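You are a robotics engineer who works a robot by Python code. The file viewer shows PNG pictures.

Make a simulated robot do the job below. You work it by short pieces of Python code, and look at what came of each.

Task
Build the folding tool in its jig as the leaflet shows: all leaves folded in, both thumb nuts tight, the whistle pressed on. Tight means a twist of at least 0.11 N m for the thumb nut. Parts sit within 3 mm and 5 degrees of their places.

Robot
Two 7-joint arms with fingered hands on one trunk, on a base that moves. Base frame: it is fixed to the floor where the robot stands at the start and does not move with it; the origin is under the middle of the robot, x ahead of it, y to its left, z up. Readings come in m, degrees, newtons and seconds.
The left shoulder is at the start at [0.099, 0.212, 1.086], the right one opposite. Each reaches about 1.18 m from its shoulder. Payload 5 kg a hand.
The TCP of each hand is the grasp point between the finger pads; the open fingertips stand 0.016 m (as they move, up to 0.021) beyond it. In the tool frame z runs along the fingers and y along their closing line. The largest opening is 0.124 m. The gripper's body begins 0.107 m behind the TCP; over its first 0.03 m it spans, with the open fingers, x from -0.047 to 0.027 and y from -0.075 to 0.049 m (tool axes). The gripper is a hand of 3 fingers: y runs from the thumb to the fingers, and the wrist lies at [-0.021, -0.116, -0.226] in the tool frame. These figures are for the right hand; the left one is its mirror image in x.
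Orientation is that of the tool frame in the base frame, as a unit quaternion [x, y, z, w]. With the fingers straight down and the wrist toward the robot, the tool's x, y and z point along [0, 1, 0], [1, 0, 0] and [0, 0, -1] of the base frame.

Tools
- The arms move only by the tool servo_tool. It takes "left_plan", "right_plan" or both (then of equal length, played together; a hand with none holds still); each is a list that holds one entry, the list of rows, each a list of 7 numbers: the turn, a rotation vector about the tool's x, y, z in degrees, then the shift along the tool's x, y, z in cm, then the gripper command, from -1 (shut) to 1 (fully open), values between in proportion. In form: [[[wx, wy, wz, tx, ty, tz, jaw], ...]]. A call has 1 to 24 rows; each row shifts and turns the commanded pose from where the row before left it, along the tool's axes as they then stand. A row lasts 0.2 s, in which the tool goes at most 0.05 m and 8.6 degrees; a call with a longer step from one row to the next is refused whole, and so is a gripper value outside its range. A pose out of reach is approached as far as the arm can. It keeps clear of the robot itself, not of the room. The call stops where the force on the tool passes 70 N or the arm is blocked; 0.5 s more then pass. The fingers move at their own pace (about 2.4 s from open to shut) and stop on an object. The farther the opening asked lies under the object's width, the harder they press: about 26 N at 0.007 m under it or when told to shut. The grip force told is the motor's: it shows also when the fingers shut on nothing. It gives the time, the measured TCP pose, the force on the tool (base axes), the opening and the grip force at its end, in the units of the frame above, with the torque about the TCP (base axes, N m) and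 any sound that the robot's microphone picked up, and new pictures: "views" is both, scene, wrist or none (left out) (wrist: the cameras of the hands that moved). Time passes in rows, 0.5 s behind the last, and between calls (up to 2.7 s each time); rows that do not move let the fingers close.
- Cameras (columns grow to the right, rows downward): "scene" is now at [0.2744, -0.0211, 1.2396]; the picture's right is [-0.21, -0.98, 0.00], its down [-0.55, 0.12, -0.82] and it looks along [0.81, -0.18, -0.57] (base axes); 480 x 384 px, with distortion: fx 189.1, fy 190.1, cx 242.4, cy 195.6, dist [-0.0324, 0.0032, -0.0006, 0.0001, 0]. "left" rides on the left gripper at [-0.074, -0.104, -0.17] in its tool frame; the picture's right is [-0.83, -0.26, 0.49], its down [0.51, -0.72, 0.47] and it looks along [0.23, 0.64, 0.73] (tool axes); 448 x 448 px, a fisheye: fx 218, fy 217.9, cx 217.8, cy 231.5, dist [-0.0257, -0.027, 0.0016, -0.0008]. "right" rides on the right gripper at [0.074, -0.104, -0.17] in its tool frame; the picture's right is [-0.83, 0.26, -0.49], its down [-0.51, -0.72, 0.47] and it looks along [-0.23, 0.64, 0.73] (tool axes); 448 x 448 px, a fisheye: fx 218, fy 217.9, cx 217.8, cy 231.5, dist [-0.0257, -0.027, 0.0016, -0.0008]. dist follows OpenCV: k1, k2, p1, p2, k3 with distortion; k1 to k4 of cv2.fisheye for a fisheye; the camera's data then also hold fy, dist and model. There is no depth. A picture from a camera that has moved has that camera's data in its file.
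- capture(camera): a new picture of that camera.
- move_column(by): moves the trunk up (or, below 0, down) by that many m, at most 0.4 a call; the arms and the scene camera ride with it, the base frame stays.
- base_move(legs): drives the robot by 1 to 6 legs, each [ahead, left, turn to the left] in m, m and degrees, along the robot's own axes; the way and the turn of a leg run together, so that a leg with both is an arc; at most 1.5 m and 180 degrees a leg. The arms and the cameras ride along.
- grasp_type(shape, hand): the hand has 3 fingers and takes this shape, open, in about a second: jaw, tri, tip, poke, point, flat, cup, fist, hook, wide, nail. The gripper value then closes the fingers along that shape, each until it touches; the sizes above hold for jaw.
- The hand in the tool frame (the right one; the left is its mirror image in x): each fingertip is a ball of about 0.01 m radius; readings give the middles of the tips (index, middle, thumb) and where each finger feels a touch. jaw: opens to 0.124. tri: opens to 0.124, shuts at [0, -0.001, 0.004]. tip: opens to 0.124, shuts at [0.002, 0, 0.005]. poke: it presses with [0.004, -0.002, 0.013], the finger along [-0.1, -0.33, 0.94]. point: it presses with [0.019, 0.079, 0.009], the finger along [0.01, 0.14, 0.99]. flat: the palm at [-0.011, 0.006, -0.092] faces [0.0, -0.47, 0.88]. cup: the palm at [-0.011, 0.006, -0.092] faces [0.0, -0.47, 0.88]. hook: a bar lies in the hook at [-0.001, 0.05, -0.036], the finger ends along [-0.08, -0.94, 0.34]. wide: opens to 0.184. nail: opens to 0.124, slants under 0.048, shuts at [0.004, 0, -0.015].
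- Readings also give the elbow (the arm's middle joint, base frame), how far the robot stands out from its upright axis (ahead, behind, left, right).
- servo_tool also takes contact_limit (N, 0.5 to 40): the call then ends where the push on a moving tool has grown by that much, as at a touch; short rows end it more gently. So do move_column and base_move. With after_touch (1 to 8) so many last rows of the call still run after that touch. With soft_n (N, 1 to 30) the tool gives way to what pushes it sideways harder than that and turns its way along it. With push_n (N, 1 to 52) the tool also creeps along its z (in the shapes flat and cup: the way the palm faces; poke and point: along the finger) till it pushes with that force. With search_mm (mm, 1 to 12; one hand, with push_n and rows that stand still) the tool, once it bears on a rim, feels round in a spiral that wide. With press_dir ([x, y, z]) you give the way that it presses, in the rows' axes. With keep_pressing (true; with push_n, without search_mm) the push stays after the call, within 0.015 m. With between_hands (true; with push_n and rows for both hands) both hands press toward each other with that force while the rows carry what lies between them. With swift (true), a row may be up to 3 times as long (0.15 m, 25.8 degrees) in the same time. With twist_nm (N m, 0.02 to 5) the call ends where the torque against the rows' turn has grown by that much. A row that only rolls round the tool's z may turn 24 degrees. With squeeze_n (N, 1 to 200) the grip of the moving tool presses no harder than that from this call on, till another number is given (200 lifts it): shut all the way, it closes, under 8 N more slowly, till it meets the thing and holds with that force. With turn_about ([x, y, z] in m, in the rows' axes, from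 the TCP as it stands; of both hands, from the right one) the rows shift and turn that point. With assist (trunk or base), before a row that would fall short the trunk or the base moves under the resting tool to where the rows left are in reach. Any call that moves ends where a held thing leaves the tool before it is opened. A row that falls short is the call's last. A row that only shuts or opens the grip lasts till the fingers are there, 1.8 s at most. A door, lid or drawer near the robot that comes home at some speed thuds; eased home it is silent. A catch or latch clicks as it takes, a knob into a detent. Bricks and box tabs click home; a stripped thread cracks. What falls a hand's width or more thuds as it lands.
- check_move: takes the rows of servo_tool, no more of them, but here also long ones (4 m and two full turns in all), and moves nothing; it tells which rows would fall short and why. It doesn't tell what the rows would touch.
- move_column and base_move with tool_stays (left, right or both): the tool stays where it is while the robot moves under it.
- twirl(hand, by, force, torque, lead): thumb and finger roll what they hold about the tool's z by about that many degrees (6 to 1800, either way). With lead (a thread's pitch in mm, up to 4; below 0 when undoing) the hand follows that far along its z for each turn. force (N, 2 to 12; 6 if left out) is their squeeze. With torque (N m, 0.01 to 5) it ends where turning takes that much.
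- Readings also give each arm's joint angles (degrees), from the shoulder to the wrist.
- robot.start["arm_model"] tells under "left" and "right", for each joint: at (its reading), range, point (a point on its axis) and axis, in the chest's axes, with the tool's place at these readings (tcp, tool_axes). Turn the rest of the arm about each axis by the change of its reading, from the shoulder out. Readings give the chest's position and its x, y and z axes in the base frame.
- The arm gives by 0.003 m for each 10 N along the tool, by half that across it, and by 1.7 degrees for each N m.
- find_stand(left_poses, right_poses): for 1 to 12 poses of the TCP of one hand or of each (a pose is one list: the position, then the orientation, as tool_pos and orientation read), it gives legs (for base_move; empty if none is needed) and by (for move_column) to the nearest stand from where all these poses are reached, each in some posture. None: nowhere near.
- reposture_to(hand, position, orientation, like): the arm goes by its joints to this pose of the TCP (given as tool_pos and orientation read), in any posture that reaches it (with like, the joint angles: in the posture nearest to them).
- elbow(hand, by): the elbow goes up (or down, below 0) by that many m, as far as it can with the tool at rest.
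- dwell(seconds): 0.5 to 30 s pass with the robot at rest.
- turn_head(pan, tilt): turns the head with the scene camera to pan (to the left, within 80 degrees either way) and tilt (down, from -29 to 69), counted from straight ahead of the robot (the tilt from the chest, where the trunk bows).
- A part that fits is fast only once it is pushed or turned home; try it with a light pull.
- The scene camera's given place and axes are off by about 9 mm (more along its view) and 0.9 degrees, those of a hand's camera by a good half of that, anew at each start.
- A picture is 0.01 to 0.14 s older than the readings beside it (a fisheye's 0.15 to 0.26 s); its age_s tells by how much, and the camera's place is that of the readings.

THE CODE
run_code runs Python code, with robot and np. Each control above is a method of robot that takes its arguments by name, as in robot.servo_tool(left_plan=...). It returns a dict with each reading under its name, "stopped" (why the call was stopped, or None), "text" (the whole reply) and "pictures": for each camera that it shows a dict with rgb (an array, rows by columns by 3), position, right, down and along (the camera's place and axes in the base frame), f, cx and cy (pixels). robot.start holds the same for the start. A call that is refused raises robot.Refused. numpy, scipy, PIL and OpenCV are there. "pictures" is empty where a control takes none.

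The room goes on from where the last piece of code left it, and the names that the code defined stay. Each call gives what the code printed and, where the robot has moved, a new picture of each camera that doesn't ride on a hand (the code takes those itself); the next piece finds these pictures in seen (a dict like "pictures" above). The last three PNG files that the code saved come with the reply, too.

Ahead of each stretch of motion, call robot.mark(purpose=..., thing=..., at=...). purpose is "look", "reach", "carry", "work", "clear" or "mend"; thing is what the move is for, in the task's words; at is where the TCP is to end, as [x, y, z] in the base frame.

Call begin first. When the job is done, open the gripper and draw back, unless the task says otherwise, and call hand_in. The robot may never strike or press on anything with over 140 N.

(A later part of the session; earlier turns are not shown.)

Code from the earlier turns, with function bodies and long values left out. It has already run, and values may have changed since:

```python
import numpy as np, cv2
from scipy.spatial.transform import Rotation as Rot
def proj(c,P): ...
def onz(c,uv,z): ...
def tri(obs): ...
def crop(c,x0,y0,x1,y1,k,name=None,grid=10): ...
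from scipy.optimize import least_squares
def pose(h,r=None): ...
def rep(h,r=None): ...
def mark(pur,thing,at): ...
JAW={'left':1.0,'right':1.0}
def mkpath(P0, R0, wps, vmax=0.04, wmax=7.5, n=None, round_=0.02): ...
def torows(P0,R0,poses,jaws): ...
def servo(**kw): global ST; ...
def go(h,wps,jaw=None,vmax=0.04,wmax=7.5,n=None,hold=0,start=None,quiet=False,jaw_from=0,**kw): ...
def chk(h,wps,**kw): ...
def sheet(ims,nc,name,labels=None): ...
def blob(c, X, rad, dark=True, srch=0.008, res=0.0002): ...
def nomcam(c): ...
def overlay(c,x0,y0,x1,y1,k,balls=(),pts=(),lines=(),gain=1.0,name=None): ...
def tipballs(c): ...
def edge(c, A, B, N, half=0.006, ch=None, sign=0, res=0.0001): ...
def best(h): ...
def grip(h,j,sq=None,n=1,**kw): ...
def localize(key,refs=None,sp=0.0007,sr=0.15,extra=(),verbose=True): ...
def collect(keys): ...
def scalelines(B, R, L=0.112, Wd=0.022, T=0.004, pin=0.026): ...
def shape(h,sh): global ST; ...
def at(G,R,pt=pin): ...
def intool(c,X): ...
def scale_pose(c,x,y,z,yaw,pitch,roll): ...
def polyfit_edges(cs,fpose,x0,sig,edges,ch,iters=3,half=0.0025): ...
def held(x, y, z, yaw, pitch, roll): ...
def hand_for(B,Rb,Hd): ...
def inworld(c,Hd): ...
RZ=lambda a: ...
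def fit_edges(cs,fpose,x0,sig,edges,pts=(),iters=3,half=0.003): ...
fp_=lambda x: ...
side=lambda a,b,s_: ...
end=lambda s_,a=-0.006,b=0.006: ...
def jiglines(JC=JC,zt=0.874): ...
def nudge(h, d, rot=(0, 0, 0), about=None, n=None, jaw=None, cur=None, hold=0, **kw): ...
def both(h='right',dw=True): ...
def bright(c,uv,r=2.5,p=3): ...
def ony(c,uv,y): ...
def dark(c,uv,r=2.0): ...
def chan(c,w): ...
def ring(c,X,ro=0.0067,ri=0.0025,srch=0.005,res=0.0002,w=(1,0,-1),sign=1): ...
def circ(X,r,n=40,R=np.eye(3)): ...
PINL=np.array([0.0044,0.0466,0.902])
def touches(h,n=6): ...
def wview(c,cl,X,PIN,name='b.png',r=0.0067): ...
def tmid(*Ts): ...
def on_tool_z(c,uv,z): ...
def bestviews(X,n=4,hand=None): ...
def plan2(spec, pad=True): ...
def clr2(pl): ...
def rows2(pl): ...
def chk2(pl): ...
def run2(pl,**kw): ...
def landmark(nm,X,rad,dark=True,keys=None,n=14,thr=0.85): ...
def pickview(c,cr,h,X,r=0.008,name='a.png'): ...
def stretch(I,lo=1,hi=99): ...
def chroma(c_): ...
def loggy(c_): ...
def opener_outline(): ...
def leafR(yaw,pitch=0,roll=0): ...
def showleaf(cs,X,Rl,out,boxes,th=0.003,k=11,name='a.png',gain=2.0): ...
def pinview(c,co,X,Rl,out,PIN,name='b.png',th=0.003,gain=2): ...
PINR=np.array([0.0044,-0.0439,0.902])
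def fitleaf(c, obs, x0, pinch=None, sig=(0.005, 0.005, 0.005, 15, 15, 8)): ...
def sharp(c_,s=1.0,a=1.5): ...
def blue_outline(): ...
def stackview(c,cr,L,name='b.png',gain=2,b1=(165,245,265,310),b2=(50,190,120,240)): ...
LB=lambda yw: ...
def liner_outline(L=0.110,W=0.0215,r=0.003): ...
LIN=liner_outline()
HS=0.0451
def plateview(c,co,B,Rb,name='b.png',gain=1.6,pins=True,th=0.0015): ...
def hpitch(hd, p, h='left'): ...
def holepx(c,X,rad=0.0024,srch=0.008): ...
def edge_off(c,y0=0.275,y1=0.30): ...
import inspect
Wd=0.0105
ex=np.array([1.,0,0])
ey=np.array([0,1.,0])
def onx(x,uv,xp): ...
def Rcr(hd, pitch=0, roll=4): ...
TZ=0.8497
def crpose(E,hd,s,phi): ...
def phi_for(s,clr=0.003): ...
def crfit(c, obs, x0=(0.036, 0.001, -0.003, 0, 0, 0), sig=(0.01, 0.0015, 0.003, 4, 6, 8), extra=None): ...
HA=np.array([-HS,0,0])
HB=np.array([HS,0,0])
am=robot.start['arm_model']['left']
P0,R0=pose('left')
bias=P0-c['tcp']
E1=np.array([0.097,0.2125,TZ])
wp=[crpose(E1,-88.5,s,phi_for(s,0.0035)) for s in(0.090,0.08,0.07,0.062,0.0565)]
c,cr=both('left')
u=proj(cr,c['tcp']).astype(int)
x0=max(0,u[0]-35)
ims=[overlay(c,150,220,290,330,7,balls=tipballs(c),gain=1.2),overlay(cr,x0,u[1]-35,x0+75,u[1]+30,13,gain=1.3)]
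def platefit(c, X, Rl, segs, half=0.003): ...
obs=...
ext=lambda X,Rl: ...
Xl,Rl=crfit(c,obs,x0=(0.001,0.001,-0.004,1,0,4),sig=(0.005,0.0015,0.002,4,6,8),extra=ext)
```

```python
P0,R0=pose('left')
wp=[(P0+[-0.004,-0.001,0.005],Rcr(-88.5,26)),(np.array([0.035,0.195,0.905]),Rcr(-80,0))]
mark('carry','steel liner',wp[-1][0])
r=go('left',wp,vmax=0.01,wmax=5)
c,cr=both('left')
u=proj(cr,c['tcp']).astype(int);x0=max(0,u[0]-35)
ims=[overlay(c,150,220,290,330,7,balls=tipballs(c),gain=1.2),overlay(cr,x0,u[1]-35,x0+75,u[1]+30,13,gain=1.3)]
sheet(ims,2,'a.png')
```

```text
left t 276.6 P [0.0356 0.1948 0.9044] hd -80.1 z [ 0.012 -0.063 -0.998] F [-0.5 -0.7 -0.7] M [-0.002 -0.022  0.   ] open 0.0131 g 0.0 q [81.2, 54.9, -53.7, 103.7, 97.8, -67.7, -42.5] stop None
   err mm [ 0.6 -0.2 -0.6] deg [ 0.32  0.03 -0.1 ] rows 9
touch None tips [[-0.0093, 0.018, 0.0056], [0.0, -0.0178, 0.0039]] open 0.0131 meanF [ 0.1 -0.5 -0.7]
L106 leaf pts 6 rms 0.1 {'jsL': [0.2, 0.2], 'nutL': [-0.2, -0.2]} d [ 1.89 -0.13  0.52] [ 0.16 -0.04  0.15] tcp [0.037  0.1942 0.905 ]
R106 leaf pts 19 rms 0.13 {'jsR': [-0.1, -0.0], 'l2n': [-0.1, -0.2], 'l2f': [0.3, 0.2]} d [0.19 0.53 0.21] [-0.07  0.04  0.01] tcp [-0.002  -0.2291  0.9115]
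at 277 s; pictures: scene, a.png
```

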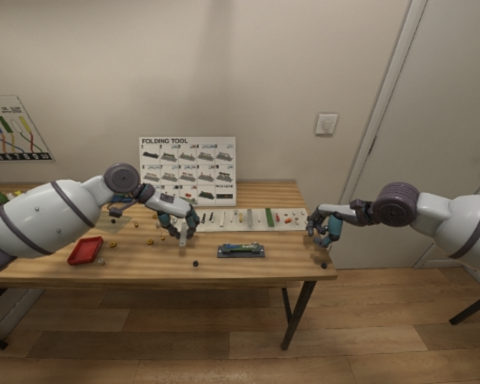

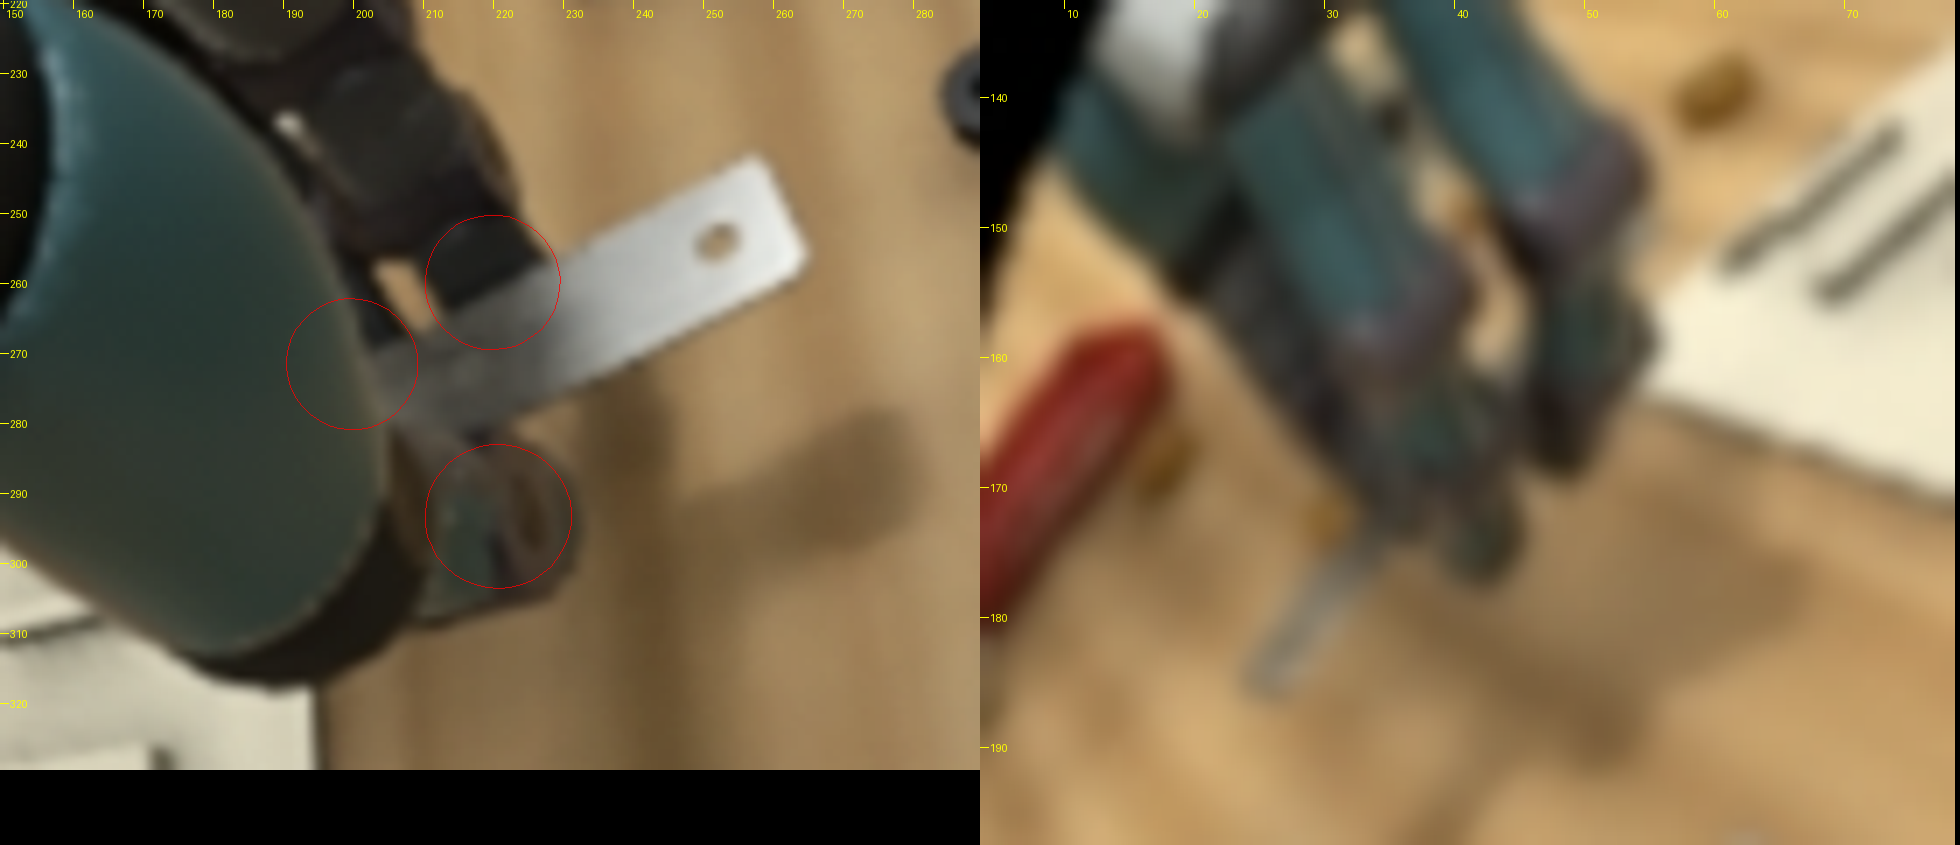

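```python
Rh=Rcr(1.5,0)
Ph=np.array([0.0046,0.00135,0.9085])-Rh@[0.0013,0.0008,-0.0036]
wp=[(np.array([0.025,0.13,0.928]),Rcr(-55,0)),(np.array([0.006,0.02,0.928]),Rcr(-3,0)),(Ph+[-0.001,0,0],Rh)]
mark('carry','steel liner',Ph)
ps=chk('left',wp,vmax=0.02,wmax=6.5)
r=go('left',wp,vmax=0.02,wmax=6.5)
c,cr=both('left')
ims=[overlay(c,190,225,290,305,9,gain=1.2),overlay(cr,40,170,120,235,11,gain=1.5)]
sheet(ims,2,'a.png')
```

```text
16 every row is in reach
left fingertips at the last pose, as now bent (base frame): [[0.646, 0.005, 0.902], [0.655, 0.028, 0.902], [0.616, 0.025, 0.9]]
left t 280.7 P [ 0.0031 -0.0002  0.9063] hd 1.7 z [ 0.073  0.002 -0.997] F [-0.5 -0.2 -0.3] M [-0.013  0.006  0.01 ] open 0.0131 g 0.0 q [81.5, 30.5, -64.2, 124.4, 24.0, -101.5, 71.8] stop None
   err mm [-0.  -0.2  1.4] deg [-0.   -0.2   0.21] rows 16
touch None tips [[-0.0093, 0.018, 0.0056], [0.0, -0.0178, 0.0039]] open 0.0131 meanF [ 0.2 -0.3 -0.7]
L107 leaf pts 36 rms 0.1 {'jsR': [-0.2, -0.1], 'nutL': [-0.1, -0.1], 'l2n': [0.2, 0.0]} d [0.81 0.62 0.04] [0.01 0.14 0.03] tcp [0.0037 0.0002 0.9067]
R107 leaf pts 19 rms 0.12 {'jsR': [-0.1, -0.1], 'l2n': [0.1, -0.3], 'l2f': [0.2, 0.3]} d [0.49 0.45 0.26] [-0.08  0.05  0.02] tcp [-0.0017 -0.2292  0.9116]
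at 281 s; pictures: scene, a.png
```

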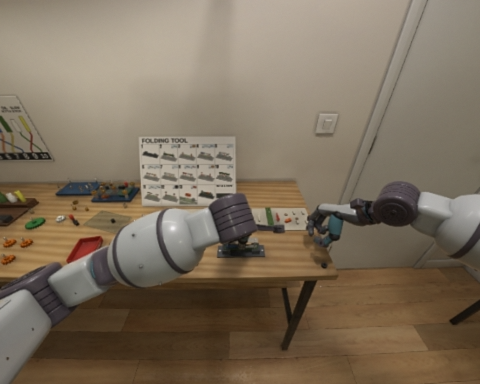

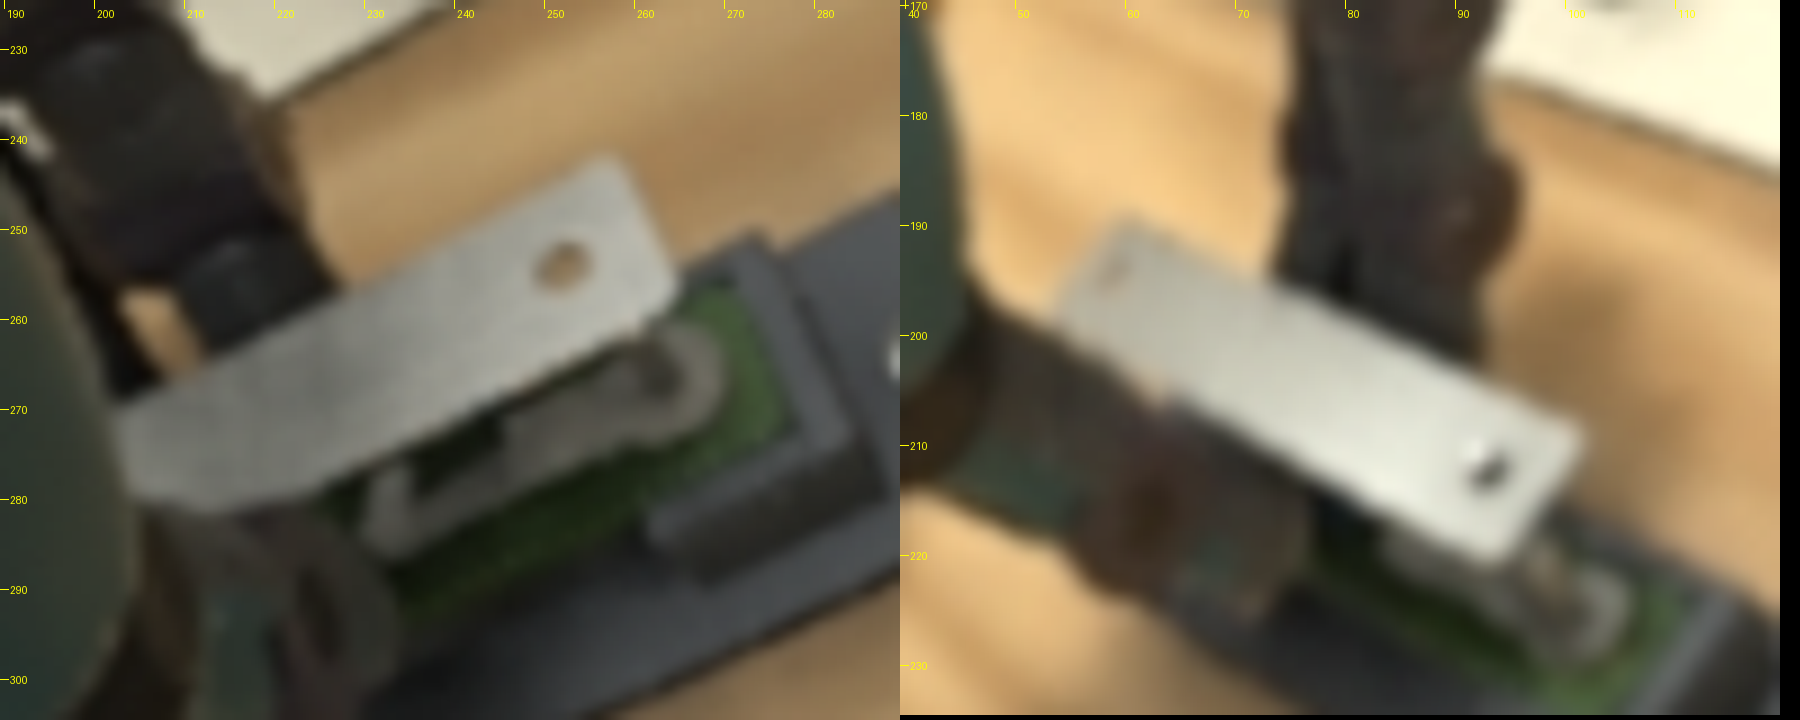

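```python
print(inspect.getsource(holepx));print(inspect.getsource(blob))
crop(stretch(c['rgb'][240:270,238:268]),0,0,30,30,20,'a.png',grid=5)
sheet([crop(cr,85,202,105,222,24,grid=5),crop(np.clip((cr['rgb'].astype(float)-120)*3.2,0,255).astype(np.uint8),49,184,69,204,24,grid=5)],2,'b.png')
```

```text
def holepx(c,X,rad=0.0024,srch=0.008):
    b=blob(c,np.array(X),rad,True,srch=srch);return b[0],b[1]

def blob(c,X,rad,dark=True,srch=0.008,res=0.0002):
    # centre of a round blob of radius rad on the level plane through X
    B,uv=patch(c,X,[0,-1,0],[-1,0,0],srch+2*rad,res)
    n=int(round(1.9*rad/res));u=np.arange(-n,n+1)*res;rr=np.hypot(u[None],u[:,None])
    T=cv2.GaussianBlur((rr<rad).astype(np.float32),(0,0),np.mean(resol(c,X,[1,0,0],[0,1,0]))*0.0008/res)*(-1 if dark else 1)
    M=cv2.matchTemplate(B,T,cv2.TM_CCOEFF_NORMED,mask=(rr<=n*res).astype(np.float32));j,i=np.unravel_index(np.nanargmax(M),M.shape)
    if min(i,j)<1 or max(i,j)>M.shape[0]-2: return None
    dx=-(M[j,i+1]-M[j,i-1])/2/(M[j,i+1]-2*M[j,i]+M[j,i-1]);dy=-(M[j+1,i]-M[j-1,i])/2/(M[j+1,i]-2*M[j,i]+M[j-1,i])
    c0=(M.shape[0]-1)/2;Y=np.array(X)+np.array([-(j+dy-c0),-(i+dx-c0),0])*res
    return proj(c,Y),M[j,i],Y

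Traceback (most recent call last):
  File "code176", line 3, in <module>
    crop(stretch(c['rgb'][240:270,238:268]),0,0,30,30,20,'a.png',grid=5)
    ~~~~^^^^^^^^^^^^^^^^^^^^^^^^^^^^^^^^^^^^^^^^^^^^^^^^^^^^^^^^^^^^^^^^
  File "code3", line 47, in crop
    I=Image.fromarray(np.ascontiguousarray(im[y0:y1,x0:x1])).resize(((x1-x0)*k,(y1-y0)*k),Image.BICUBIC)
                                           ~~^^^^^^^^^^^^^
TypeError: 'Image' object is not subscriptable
at 281 s; pictures: none, as the robot has not moved
```

```python
def pfit(cams,X,Rl,segs,holes,th=0.0012,it=2,show=True):
    # cams: list; segs: (cam index, a, b, normal) on the model outline; holes: (cam index, model point, uv, sigma)
    X=np.array(X,float)
    for k in range(it):
        ob=[]
        for i,a,b,nrm in segs:
            cc=cams[i];a,b,nrm=[np.array(v,float) for v in(a,b,nrm)];d,sc=edge(cc,X+Rl@a,X+Rl@b,Rl@nrm,half=0.004 if k==0 else 0.0025);m=(a+b)/2
            ob.append((i,m,(b-a)/np.linalg.norm(b-a),nrm,proj(cc,X+Rl@(m+d*nrm))))
        def f(x):
            X2=X+x[:3];R2=Rl@Rot.from_rotvec(x[3:6]).as_matrix();o=[]
            for i,m,t,nrm,uv in ob:
                cc=cams[i];m2=m+nrm*x[6+i];a,b=proj(cc,[X2+R2@m2,X2+R2@(m2+0.002*t)]);t2=(b-a)/np.linalg.norm(b-a);o.append((t2[0]*(uv[1]-a[1])-t2[1]*(uv[0]-a[0]))/0.2)
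            for i,m,uv,sg in holes: o+=list((proj(cams[i],X2+R2@m)-uv)/sg)
            return np.r_[o,x/np.array([.01,.01,.01,.2,.2,.2,0.0004,0.0004])]
        r_=least_squares(f,np.zeros(8),x_scale=[1e-3]*3+[0.02]*3+[1e-3]*2);X=X+r_.x[:3];Rl=Rl@Rot.from_rotvec(r_.x[3:6]).as_matrix()
    sd=np.sqrt(np.diag(np.linalg.inv(r_.jac.T@r_.jac)))
    if show: print('X',(X*1000).round(1),'ypr',Rot.from_matrix(Rl).as_euler('ZYX',degrees=True).round(1),'grow',(r_.x[6:]*1000).round(2),'sd',(sd[:3]*1000).round(2),np.degrees(sd[3:6]).round(1),'res',r_.fun[:-8].round(1))
    return X,Rl
w=0.0105
def SG(i,x0,x1,s): return (i,(x0,s*w,0),(x1,s*w,0),(0,s,0))
def EN(i,s): return (i,(s*0.055,-0.006,0),(s*0.055,0.006,0),(s,0,0))
X0=c['tcp']+c['Rt']@[0.0013,0.0008,-0.003];R0l=leafR(90)
hA=holepx(c,X0+R0l@HA,srch=0.004);print(hA)
hA2=holepx(cr,X0+R0l@HA,srch=0.004);hB2=holepx(cr,X0+R0l@HB,srch=0.004);print(hA2,hB2)
segs=[SG(0,-0.050,-0.036,-1),SG(0,-0.036,-0.022,-1),SG(0,-0.014,-0.002,-1),SG(0,-0.050,-0.036,1),SG(0,-0.036,-0.022,1),EN(0,-1),
      SG(1,-0.050,-0.034,-1),SG(1,-0.02,0.0,-1),SG(1,0.03,0.05,-1),SG(1,-0.050,-0.03,1),SG(1,-0.025,-0.005,1),EN(1,-1),EN(1,1)]
Xl,Rl=pfit([c,cr],X0,R0l,segs,[(0,HA,hA[0],0.2),(1,HA,hA2[0],0.3),(1,HB,hB2[0],0.4)])
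for H,PIN in[(HA,PINR),(HB,PINL)]: print('hole-pin',((Xl+Rl@H-PIN)*1000).round(2))
print('in tool',(intool(c,Xl)*1000).round(1))
plateview(c,cr,Xl,Rl,gain=1.3,th=0)
```

```text
(array([251.755 , 253.8768]), np.float32(0.93835557))
(array([ 93.346 , 212.6563]), np.float32(0.9798075)) (array([ 59.1167, 194.0296]), np.float32(0.9431045))
X [  4.5   1.5 909.4] ypr [89.9  0.1  2.5] grow [0.15 0.24] sd [0.21 0.19 0.29] [1.6 0.3 0.3] res [-0.1 -4.4  2.2 -1.2 -0.7 -0.3  0.2  1.2 -0.8  0.  -0.6  0.2 -1.3  1.8  3.  -0.3  0.4  1.5  2.9]
hole-pin [0.05 0.31 7.48]
hole-pin [0.15 0.01 7.31]
in tool [ 1.2  1.1 -2.7]
at 281 s; pictures: b.png
```

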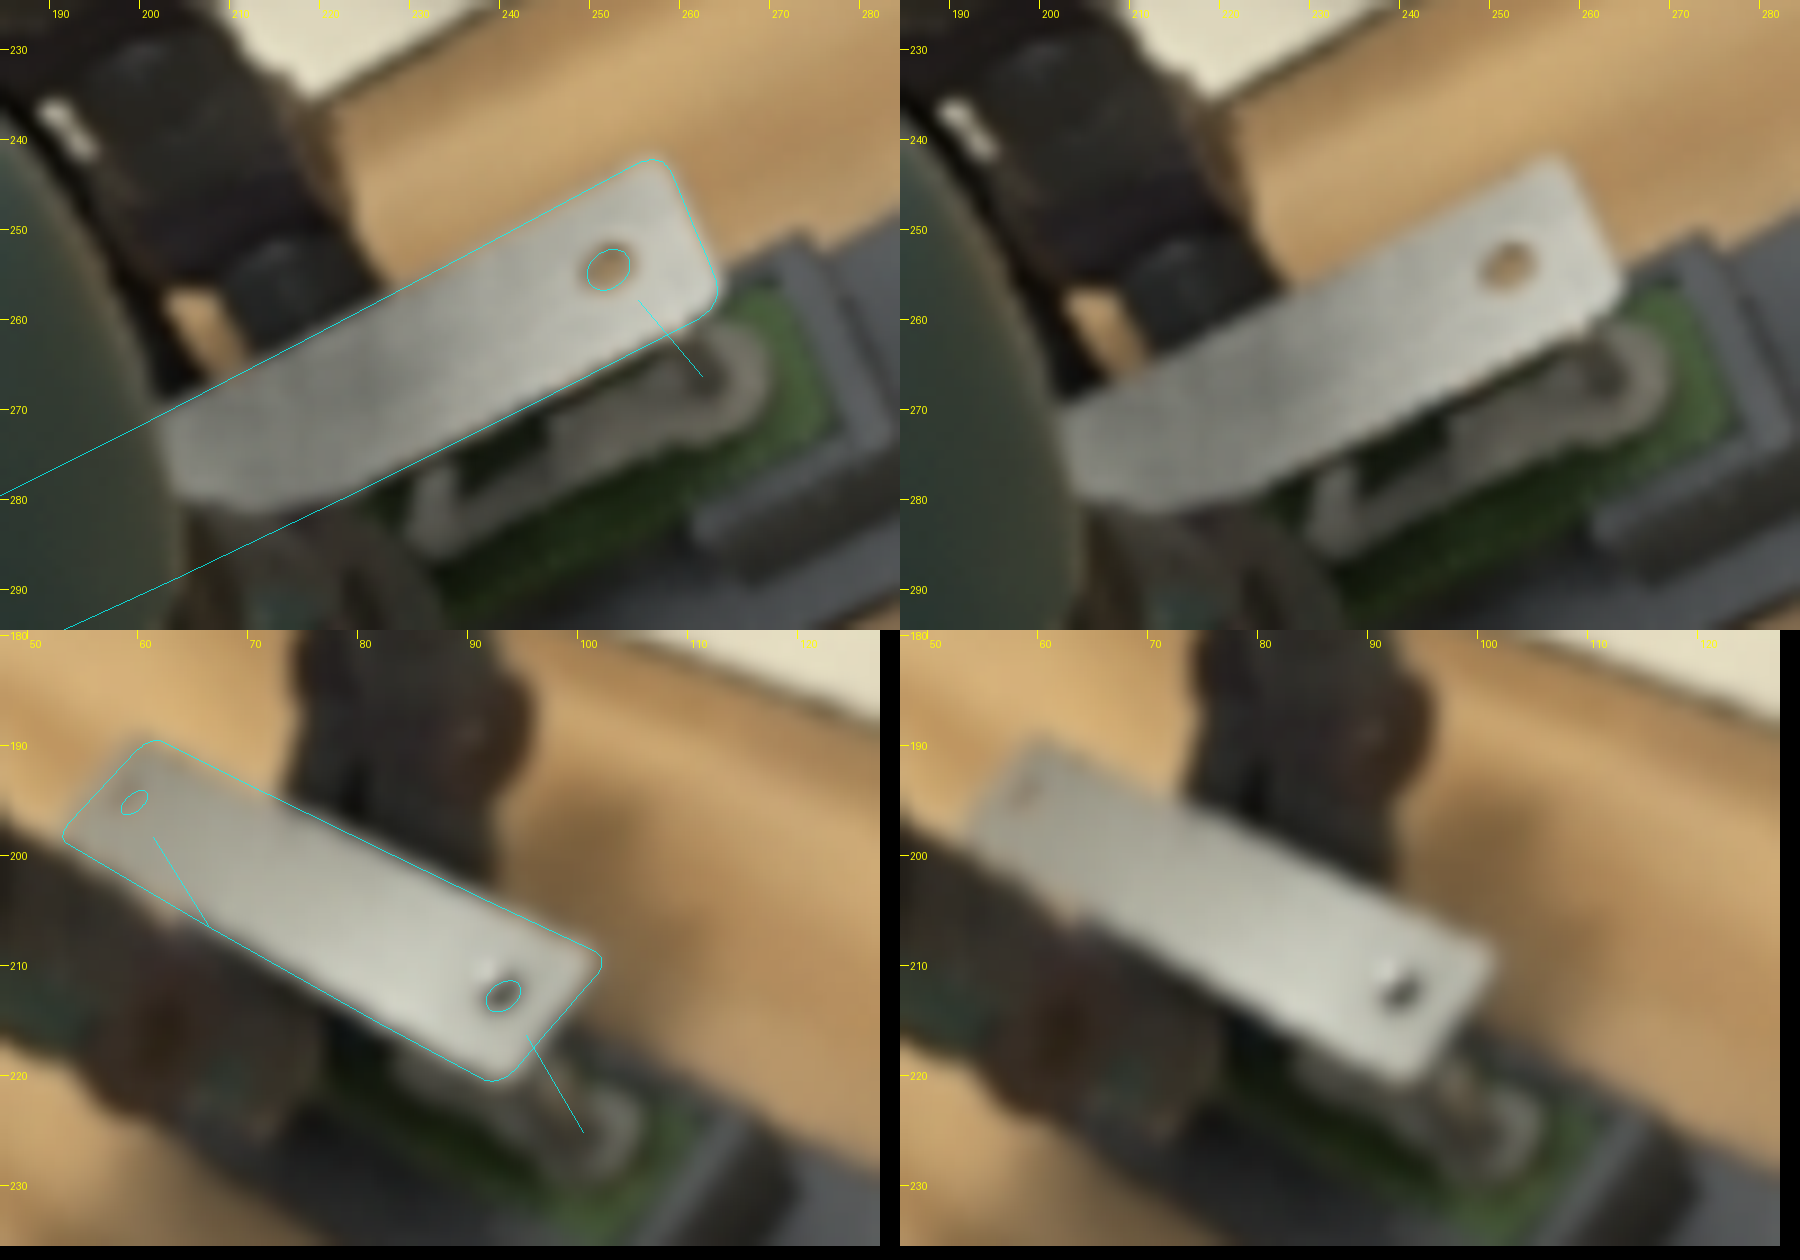

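```python
def pfit(cams,X,Rl,segs,holes,it=2,show=True):
    X=np.array(X,float)
    for k in range(it):
        ob=[]
        for i,a,b,nrm,ch in segs:
            cc=cams[i];a,b,nrm=[np.array(v,float) for v in(a,b,nrm)];d,sc=edge(cc,X+Rl@a,X+Rl@b,Rl@nrm,half=(0.003 if k==0 else 0.002)*(1+i*0.7),ch=ch);m=(a+b)/2
            ob.append((i,m,(b-a)/np.linalg.norm(b-a),nrm,proj(cc,X+Rl@(m+d*nrm))))
        def f(x):
            X2=X+x[:3];R2=Rl@Rot.from_rotvec(x[3:6]).as_matrix();o=[]
            for i,m,t,nrm,uv in ob:
                cc=cams[i];m2=m+nrm*x[6+i];a,b=proj(cc,[X2+R2@m2,X2+R2@(m2+0.002*t)]);t2=(b-a)/np.linalg.norm(b-a);o.append((t2[0]*(uv[1]-a[1])-t2[1]*(uv[0]-a[0]))/0.25)
            for i,m,uv,sg in holes: o+=list((proj(cams[i],X2+R2@m)-uv)/sg)
            return np.r_[o,x/np.array([.01,.01,.01,.2,.2,.2,0.0004,0.0004])]
        r_=least_squares(f,np.zeros(8),x_scale=[1e-3]*3+[0.02]*3+[1e-3]*2,loss='soft_l1');X=X+r_.x[:3];Rl=Rl@Rot.from_rotvec(r_.x[3:6]).as_matrix()
    sd=np.sqrt(np.diag(np.linalg.inv(r_.jac.T@r_.jac)))
    if show:
        print('X',(X*1000).round(1),'ypr',Rot.from_matrix(Rl).as_euler('ZYX',degrees=True).round(1),'grow',(r_.x[6:]*1000).round(2),'sd',(sd[:3]*1000).round(2),np.degrees(sd[3:6]).round(1),'res',r_.fun[:-8].round(1))
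        for H,PIN in[(HA,PINR),(HB,PINL)]: print('hole-pin',((X+Rl@H-PIN)*1000).round(2))
    return X,Rl
BL=(-0.4,0,1.0)
def SG(i,x0,x1,s,ch=BL): return (i,(x0,s*w,0),(x1,s*w,0),(0,s,0),ch)
def EN(i,s,ch=BL): return (i,(s*0.055,-0.006,0),(s*0.055,0.006,0),(s,0,0),ch)
segs=[SG(0,-0.050,-0.036,-1),SG(0,-0.036,-0.022,-1),SG(0,-0.014,-0.002,-1),SG(0,-0.050,-0.036,1),SG(0,-0.036,-0.022,1),EN(0,-1),
      SG(1,-0.050,-0.034,-1),SG(1,-0.02,0.0,-1),SG(1,0.025,0.048,-1),SG(1,-0.050,-0.03,1),SG(1,-0.025,-0.005,1),EN(1,-1),EN(1,1)]
Xl,Rl=pfit([c,cr],Xl,Rl,segs,[(0,HA,hA[0],0.2),(1,HA,hA2[0],0.3),(1,HB,hB2[0],0.4)])
print('in tool',(intool(c,Xl)*1000).round(1))
plateview(c,cr,Xl,Rl,gain=1.3,th=0)
```

```text
X [  3.9   1.5 910.4] ypr [90.8 -1.1  2.3] grow [0.28 0.18] sd [0.4  0.36 0.43] [2.3 0.4 0.6] res [-0.8 -1.4  0.6 -0.7 -0.2 -0.4  0.1  0.9 -5.  -0.1 -0.4  0.2  0.2  1.3  2.5 -0.2  0.1 -1.1  2.3]
hole-pin [0.15 0.34 7.55]
hole-pin [-1.19  0.01  9.32]
in tool [ 1.3  0.5 -3.7]
at 281 s; pictures: b.png
```

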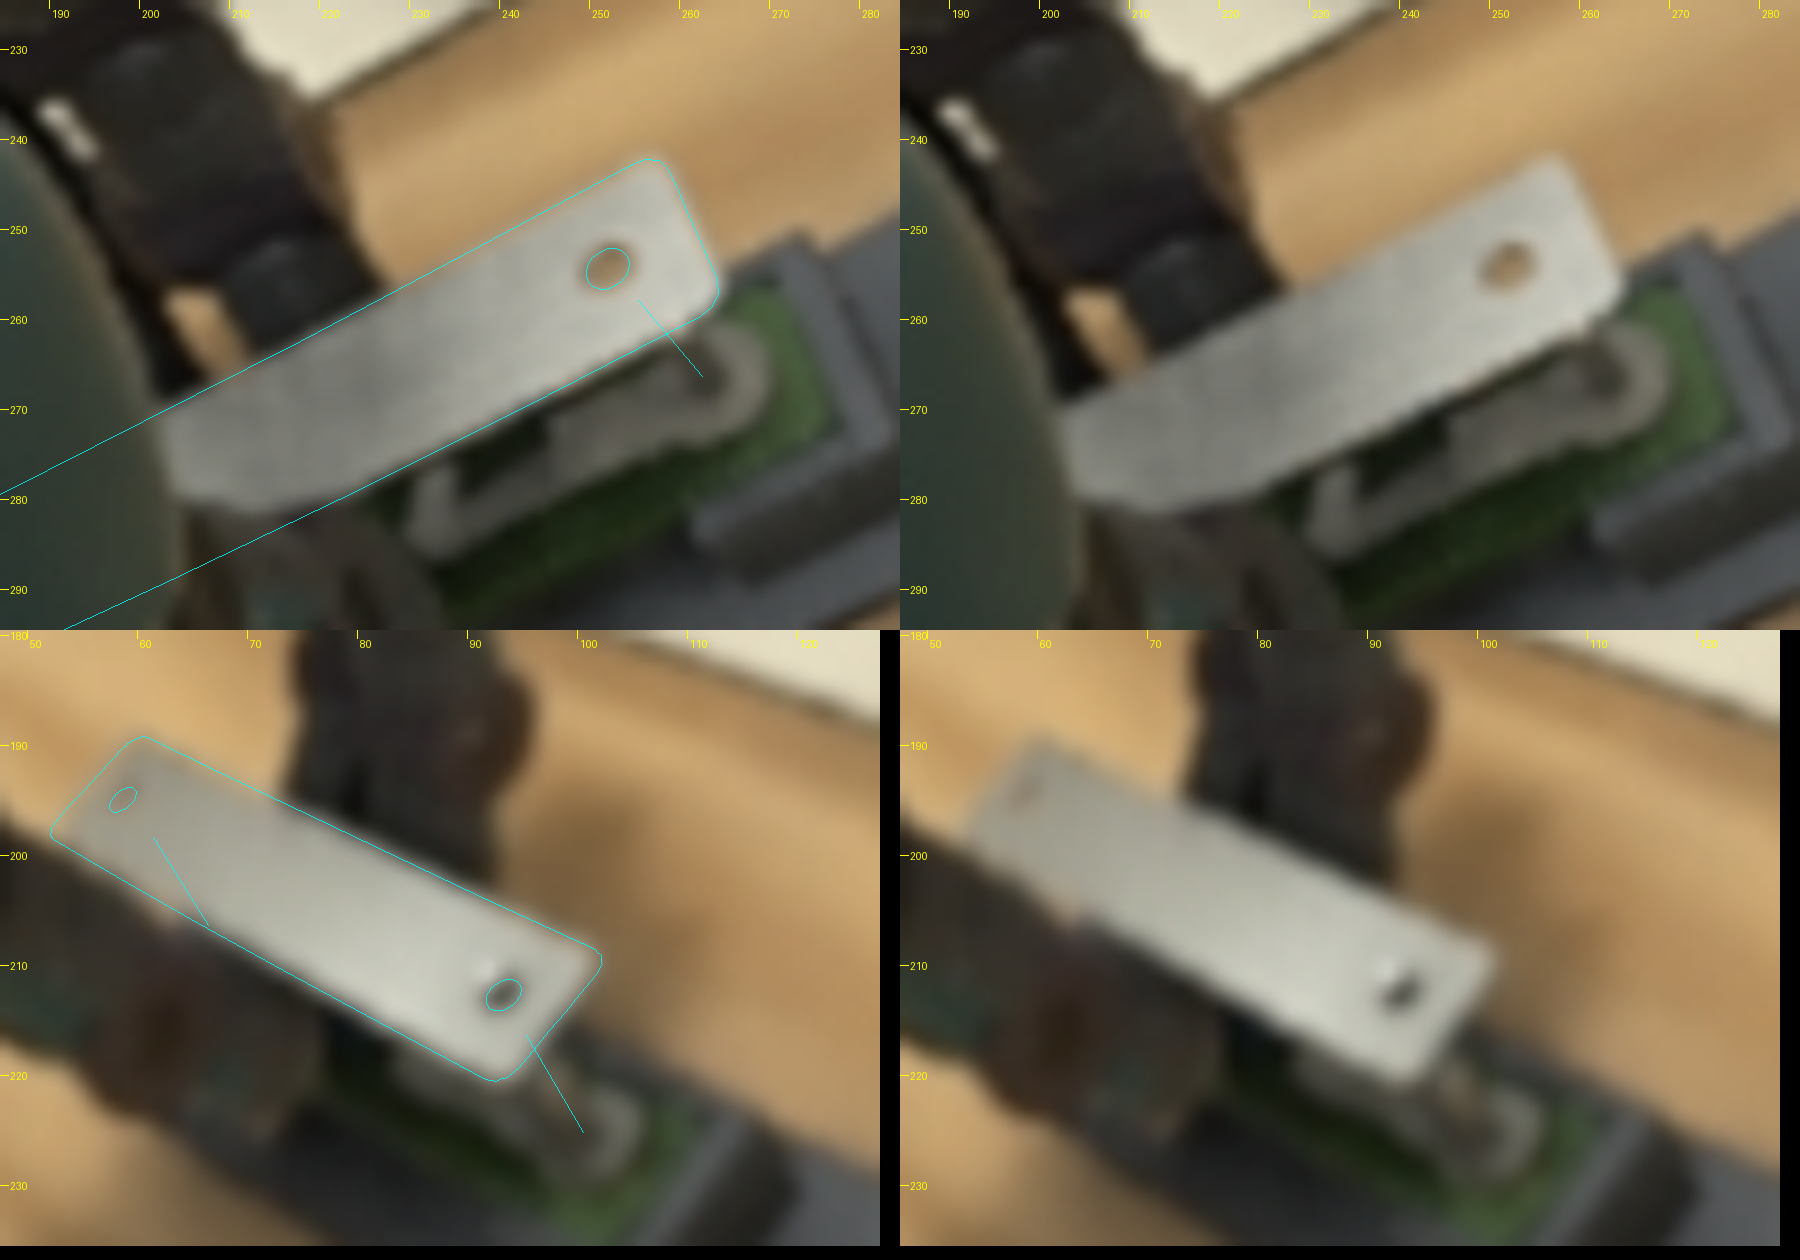

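```python
P0,R0=pose('left')
mark('carry','steel liner',P0+[0,0,-0.013])
r=nudge('left',[0.0002,-0.0002,-0.013],n=10,contact_limit=2.5)
c,cr=both('left')
ims=[overlay(c,190,225,290,305,9,gain=1.2,pts=[PINL,PINR]),overlay(cr,40,175,120,240,11,gain=1.3,pts=[PINL,PINR])]
sheet(ims,2,'a.png')
```

```text
left t 283.3 P [0.0026 0.0004 0.8926] hd 1.6 z [ 0.07   0.001 -0.998] F [-0.2 -0.7  0.6] M [-0.013  0.006 -0.01 ] open 0.0131 g 0.0 q [80.4, 30.8, -64.7, 123.9, 22.8, -100.2, 71.7] stop None
touch None tips [[-0.0093, 0.018, 0.0056], [0.0, -0.0178, 0.0039]] open 0.0131 meanF [-0.  -0.2  0. ]
L108 leaf pts 39 rms 0.11 {'jsR': [-0.1, -0.1], 'nutL': [-0.2, -0.3], 'l2n': [0.2, 0.1]} d [1.23 0.42 0.17] [0.01 0.17 0.02] tcp [0.0041 0.0011 0.8928]
R108 leaf pts 19 rms 0.12 {'jsR': [-0.1, -0.0], 'l2n': [0.0, -0.3], 'l2f': [0.2, 0.2]} d [0.29 0.46 0.23] [-0.07  0.04  0.02] tcp [-0.0019 -0.2292  0.9115]
at 284 s; pictures: scene, a.png
```

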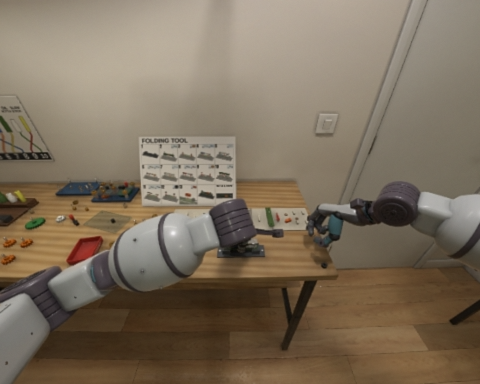

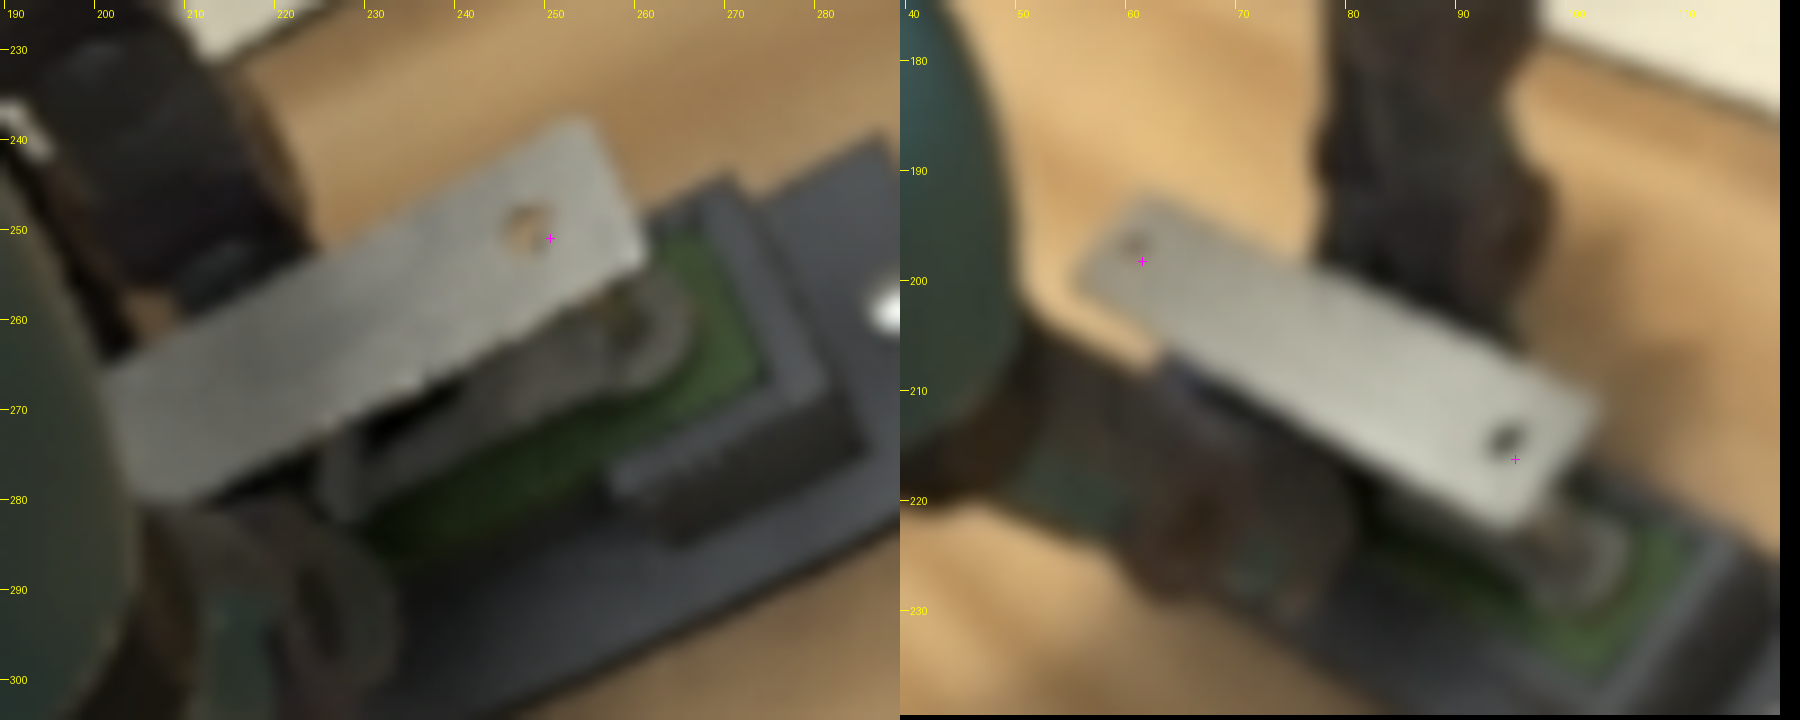

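```python
X0=np.array([0.0055,0.0025,0.903])
hA=holepx(c,X0+R0l@HA,srch=0.004);hA2=holepx(cr,X0+R0l@HA,srch=0.004);hB2=holepx(cr,X0+R0l@HB,srch=0.004);print(hA,hA2,hB2)
print(tri([(c,hA[0]),(cr,hA2[0])]))
Xl,Rl=pfit([c,cr],X0,R0l,segs,[(0,HA,hA[0],0.4),(1,HA,hA2[0],0.3),(1,HB,hB2[0],0.4)])
print('in tool',(intool(c,Xl)*1000).round(1))
plateview(c,cr,Xl,Rl,gain=1.3,th=0)
sheet([overlay(c,238,240,268,270,24,gain=1.4,lines=[circ(PINR,0.002),circ(PINR-[0,0,0.0215],0.002)]),overlay(cr,85,205,110,235,24,gain=1.3,lines=[circ(PINR,0.002),circ(PINR-[0,0,0.0215],0.002)])],2,'a.png')
```

```text
(array([247.5015, 249.1682]), np.float32(0.8394352)) (array([ 94.7445, 214.5386]), np.float32(0.9862448)) (array([ 60.9164, 196.8789]), np.float32(0.9166946))
(array([ 0.0057, -0.0425,  0.9043]), [array([0.4, 0.4]), array([ 0. , -0.3])])
X [  4.6   2.6 903.9] ypr [90.9 -0.2  2.3] grow [0.26 0.1 ] sd [0.43 0.44 0.46] [2.4 0.4 0.6] res [-0.6 -0.5  0.6  0.2 -0.8 -0.2 -0.3  1.8 -5.1 -0.  -0.4 -0.1  0.1  2.   2.5  0.   0.6 -1.   1.5]
hole-pin [0.85 1.41 1.7 ]
hole-pin [-0.52  1.1   2.08]
in tool [  1.4   1.3 -11.1]
at 284 s; pictures: b.png, a.png
```

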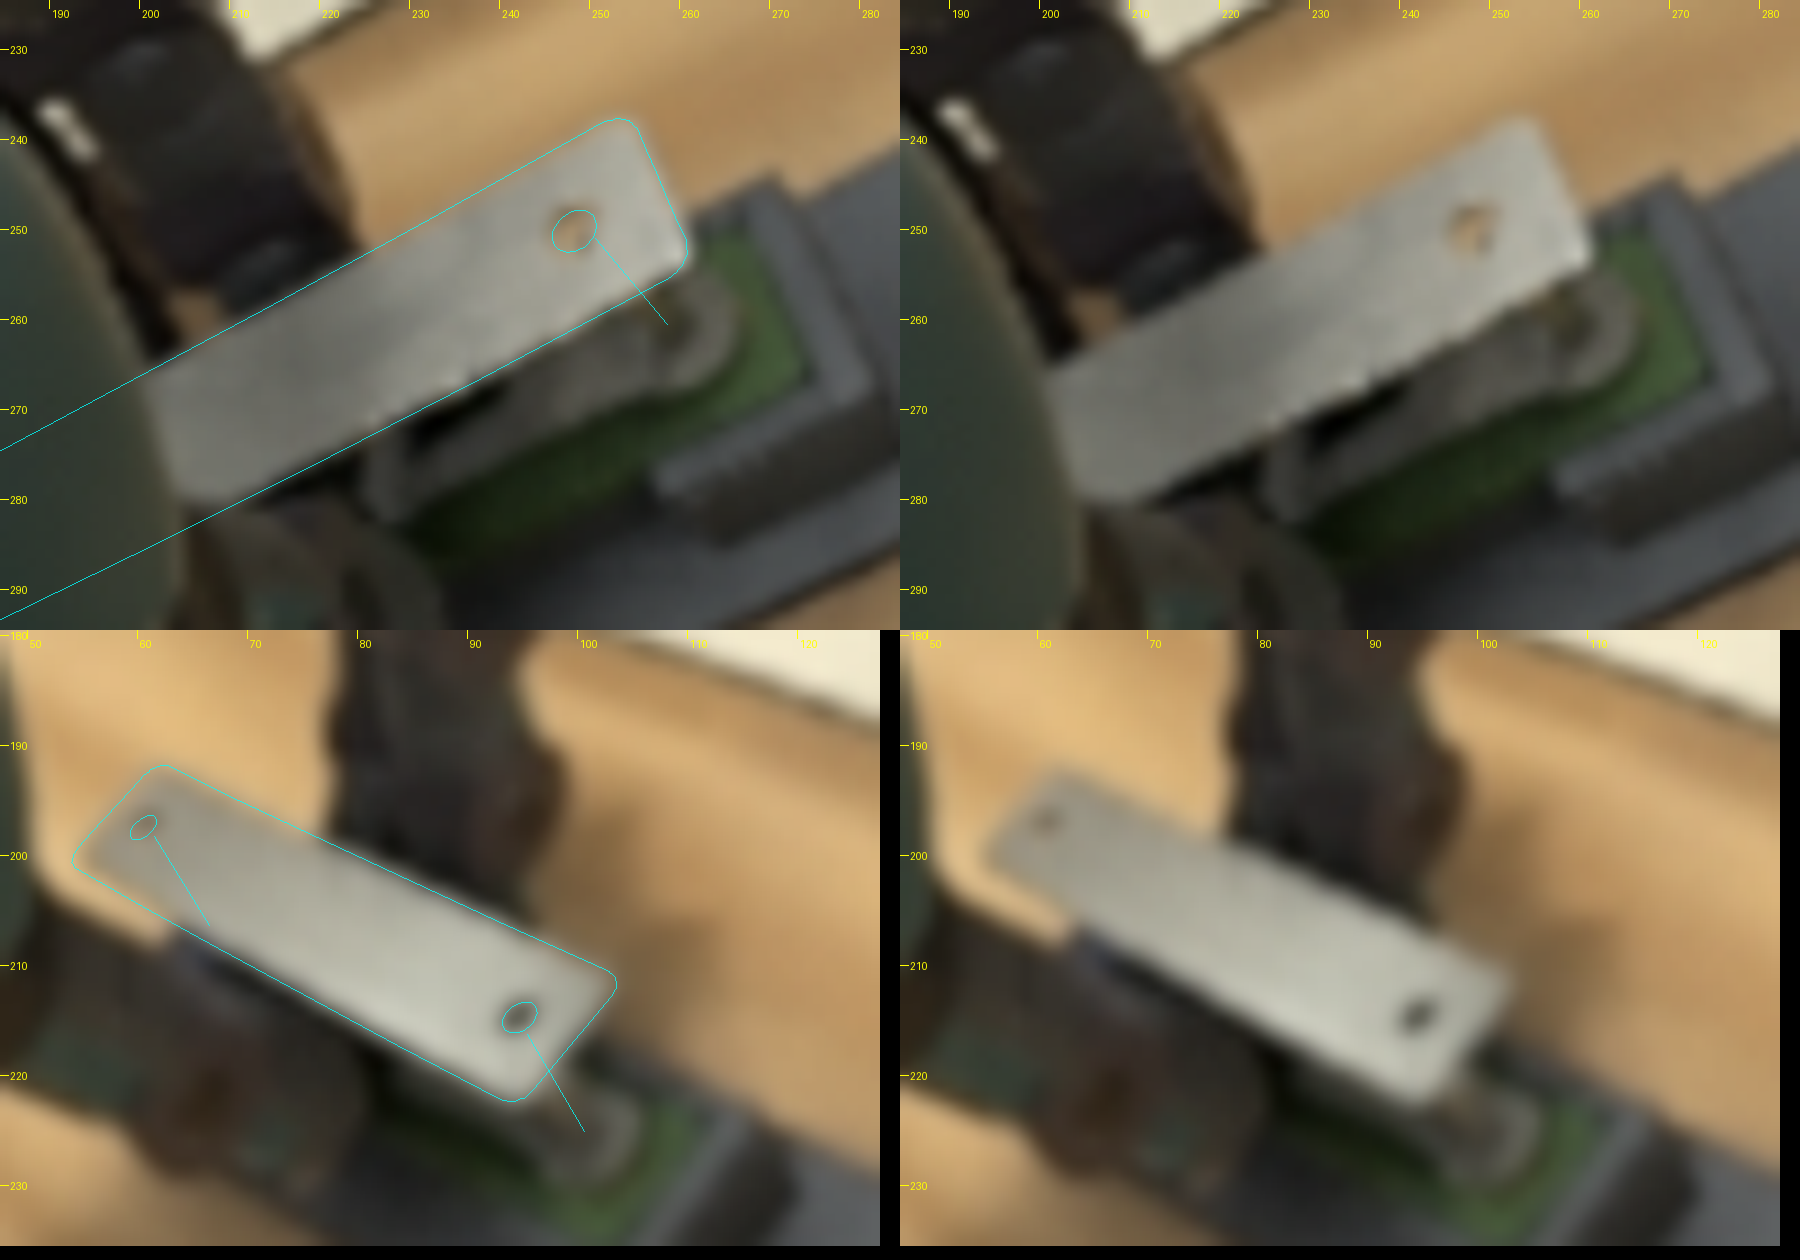

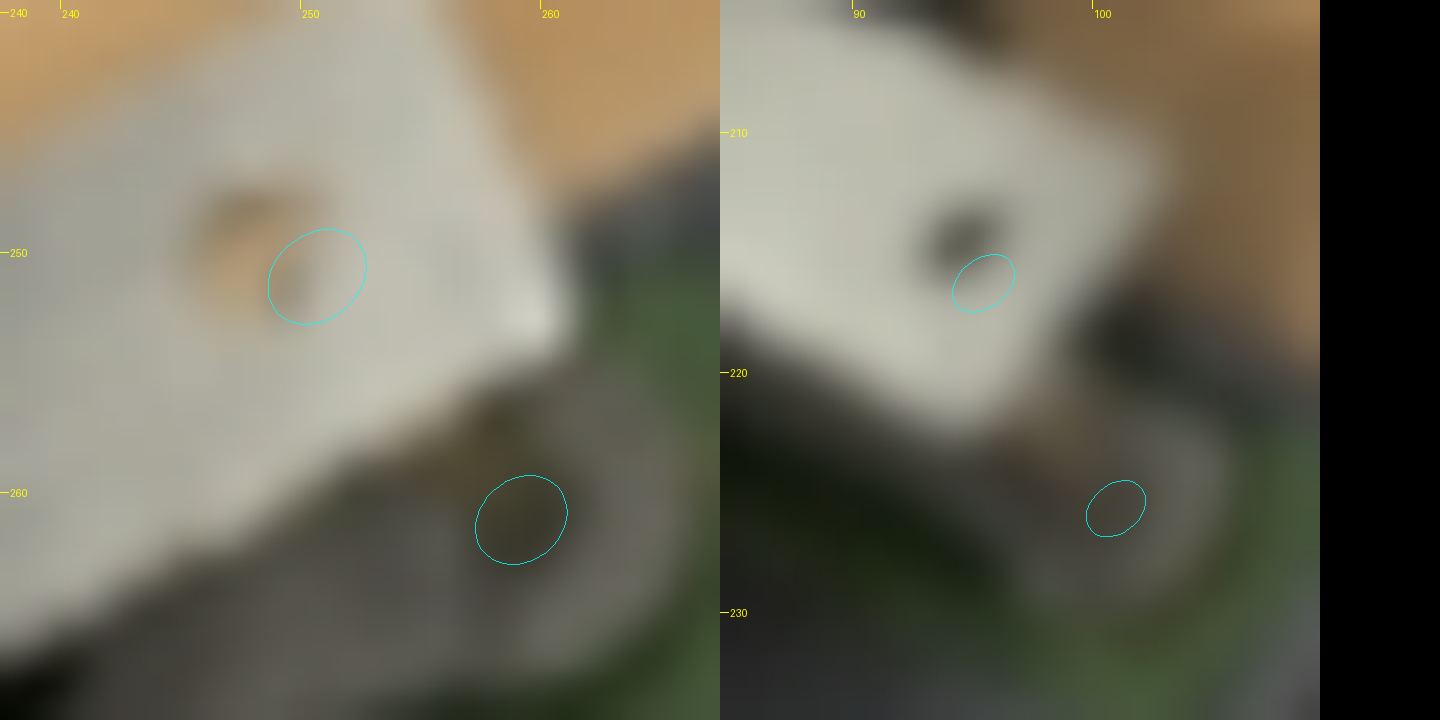

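```python
def spiral(r1,pitch=0.0007,step=0.0006,a0=0):
    pts=[];th=0.
    while True:
        r=pitch*th/(2*np.pi)
        if r>r1: break
        pts.append([r*np.cos(th+a0),r*np.sin(th+a0),0]);th+=min(step/max(r,1e-4),1.6)
    return np.array(pts)
P0,R0=pose('left')
dR=Rot.from_euler('x',2,degrees=True).as_matrix()
P1=P0+[0,0,0.0088];R1=dR@R0
ps=mkpath(P0,R0,[(P1,R1)],n=4)
cen=P1+[-0.0007,-0.0013,0]
ps+=[((P1+cen)/2,R1)]+[(cen+s_,R1) for s_ in spiral(0.0011,a0=4)]+[(cen,R1)]
print(len(ps))
mark('work','steel liner',cen)
r=servo(left_plan=[torows(P0,R0,ps,[JAW['left']]*len(ps))]);rep('left')
c,cr=both('left')
ims=[overlay(c,190,225,290,305,9,gain=1.2,pts=[PINL,PINR]),overlay(cr,40,175,120,240,11,gain=1.3,pts=[PINL,PINR])]
sheet(ims,2,'a.png')
```

```text
16
left t 287.3 P [ 0.0021 -0.0014  0.9011] hd 1.6 z [ 0.071  0.032 -0.997] F [ 0.4 -0.3  0.2] M [ 0.015  0.017 -0.04 ] open 0.0131 g 0.2 q [81.5, 29.6, -65.0, 123.7, 22.8, -102.8, 70.9] stop None
touch None tips [[-0.0093, 0.018, 0.0056], [0.0, -0.0178, 0.0039]] open 0.0131 meanF [ 0.1  0.2 -0.7]
L109 leaf pts 35 rms 0.11 {'jsR': [-0.1, -0.0], 'nutL': [-0.1, -0.1], 'l2n': [0.0, -0.1]} d [1.31 0.68 0.17] [ 0.02  0.16 -0.02] tcp [ 0.003  -0.0009  0.9011]
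R109 leaf pts 19 rms 0.13 {'jsR': [-0.1, -0.1], 'l2n': [0.0, -0.2], 'l2f': [0.2, 0.2]} d [0.26 0.41 0.19] [-0.07  0.04  0.01] tcp [-0.0019 -0.2292  0.9115]
at 288 s; pictures: scene, a.png
```

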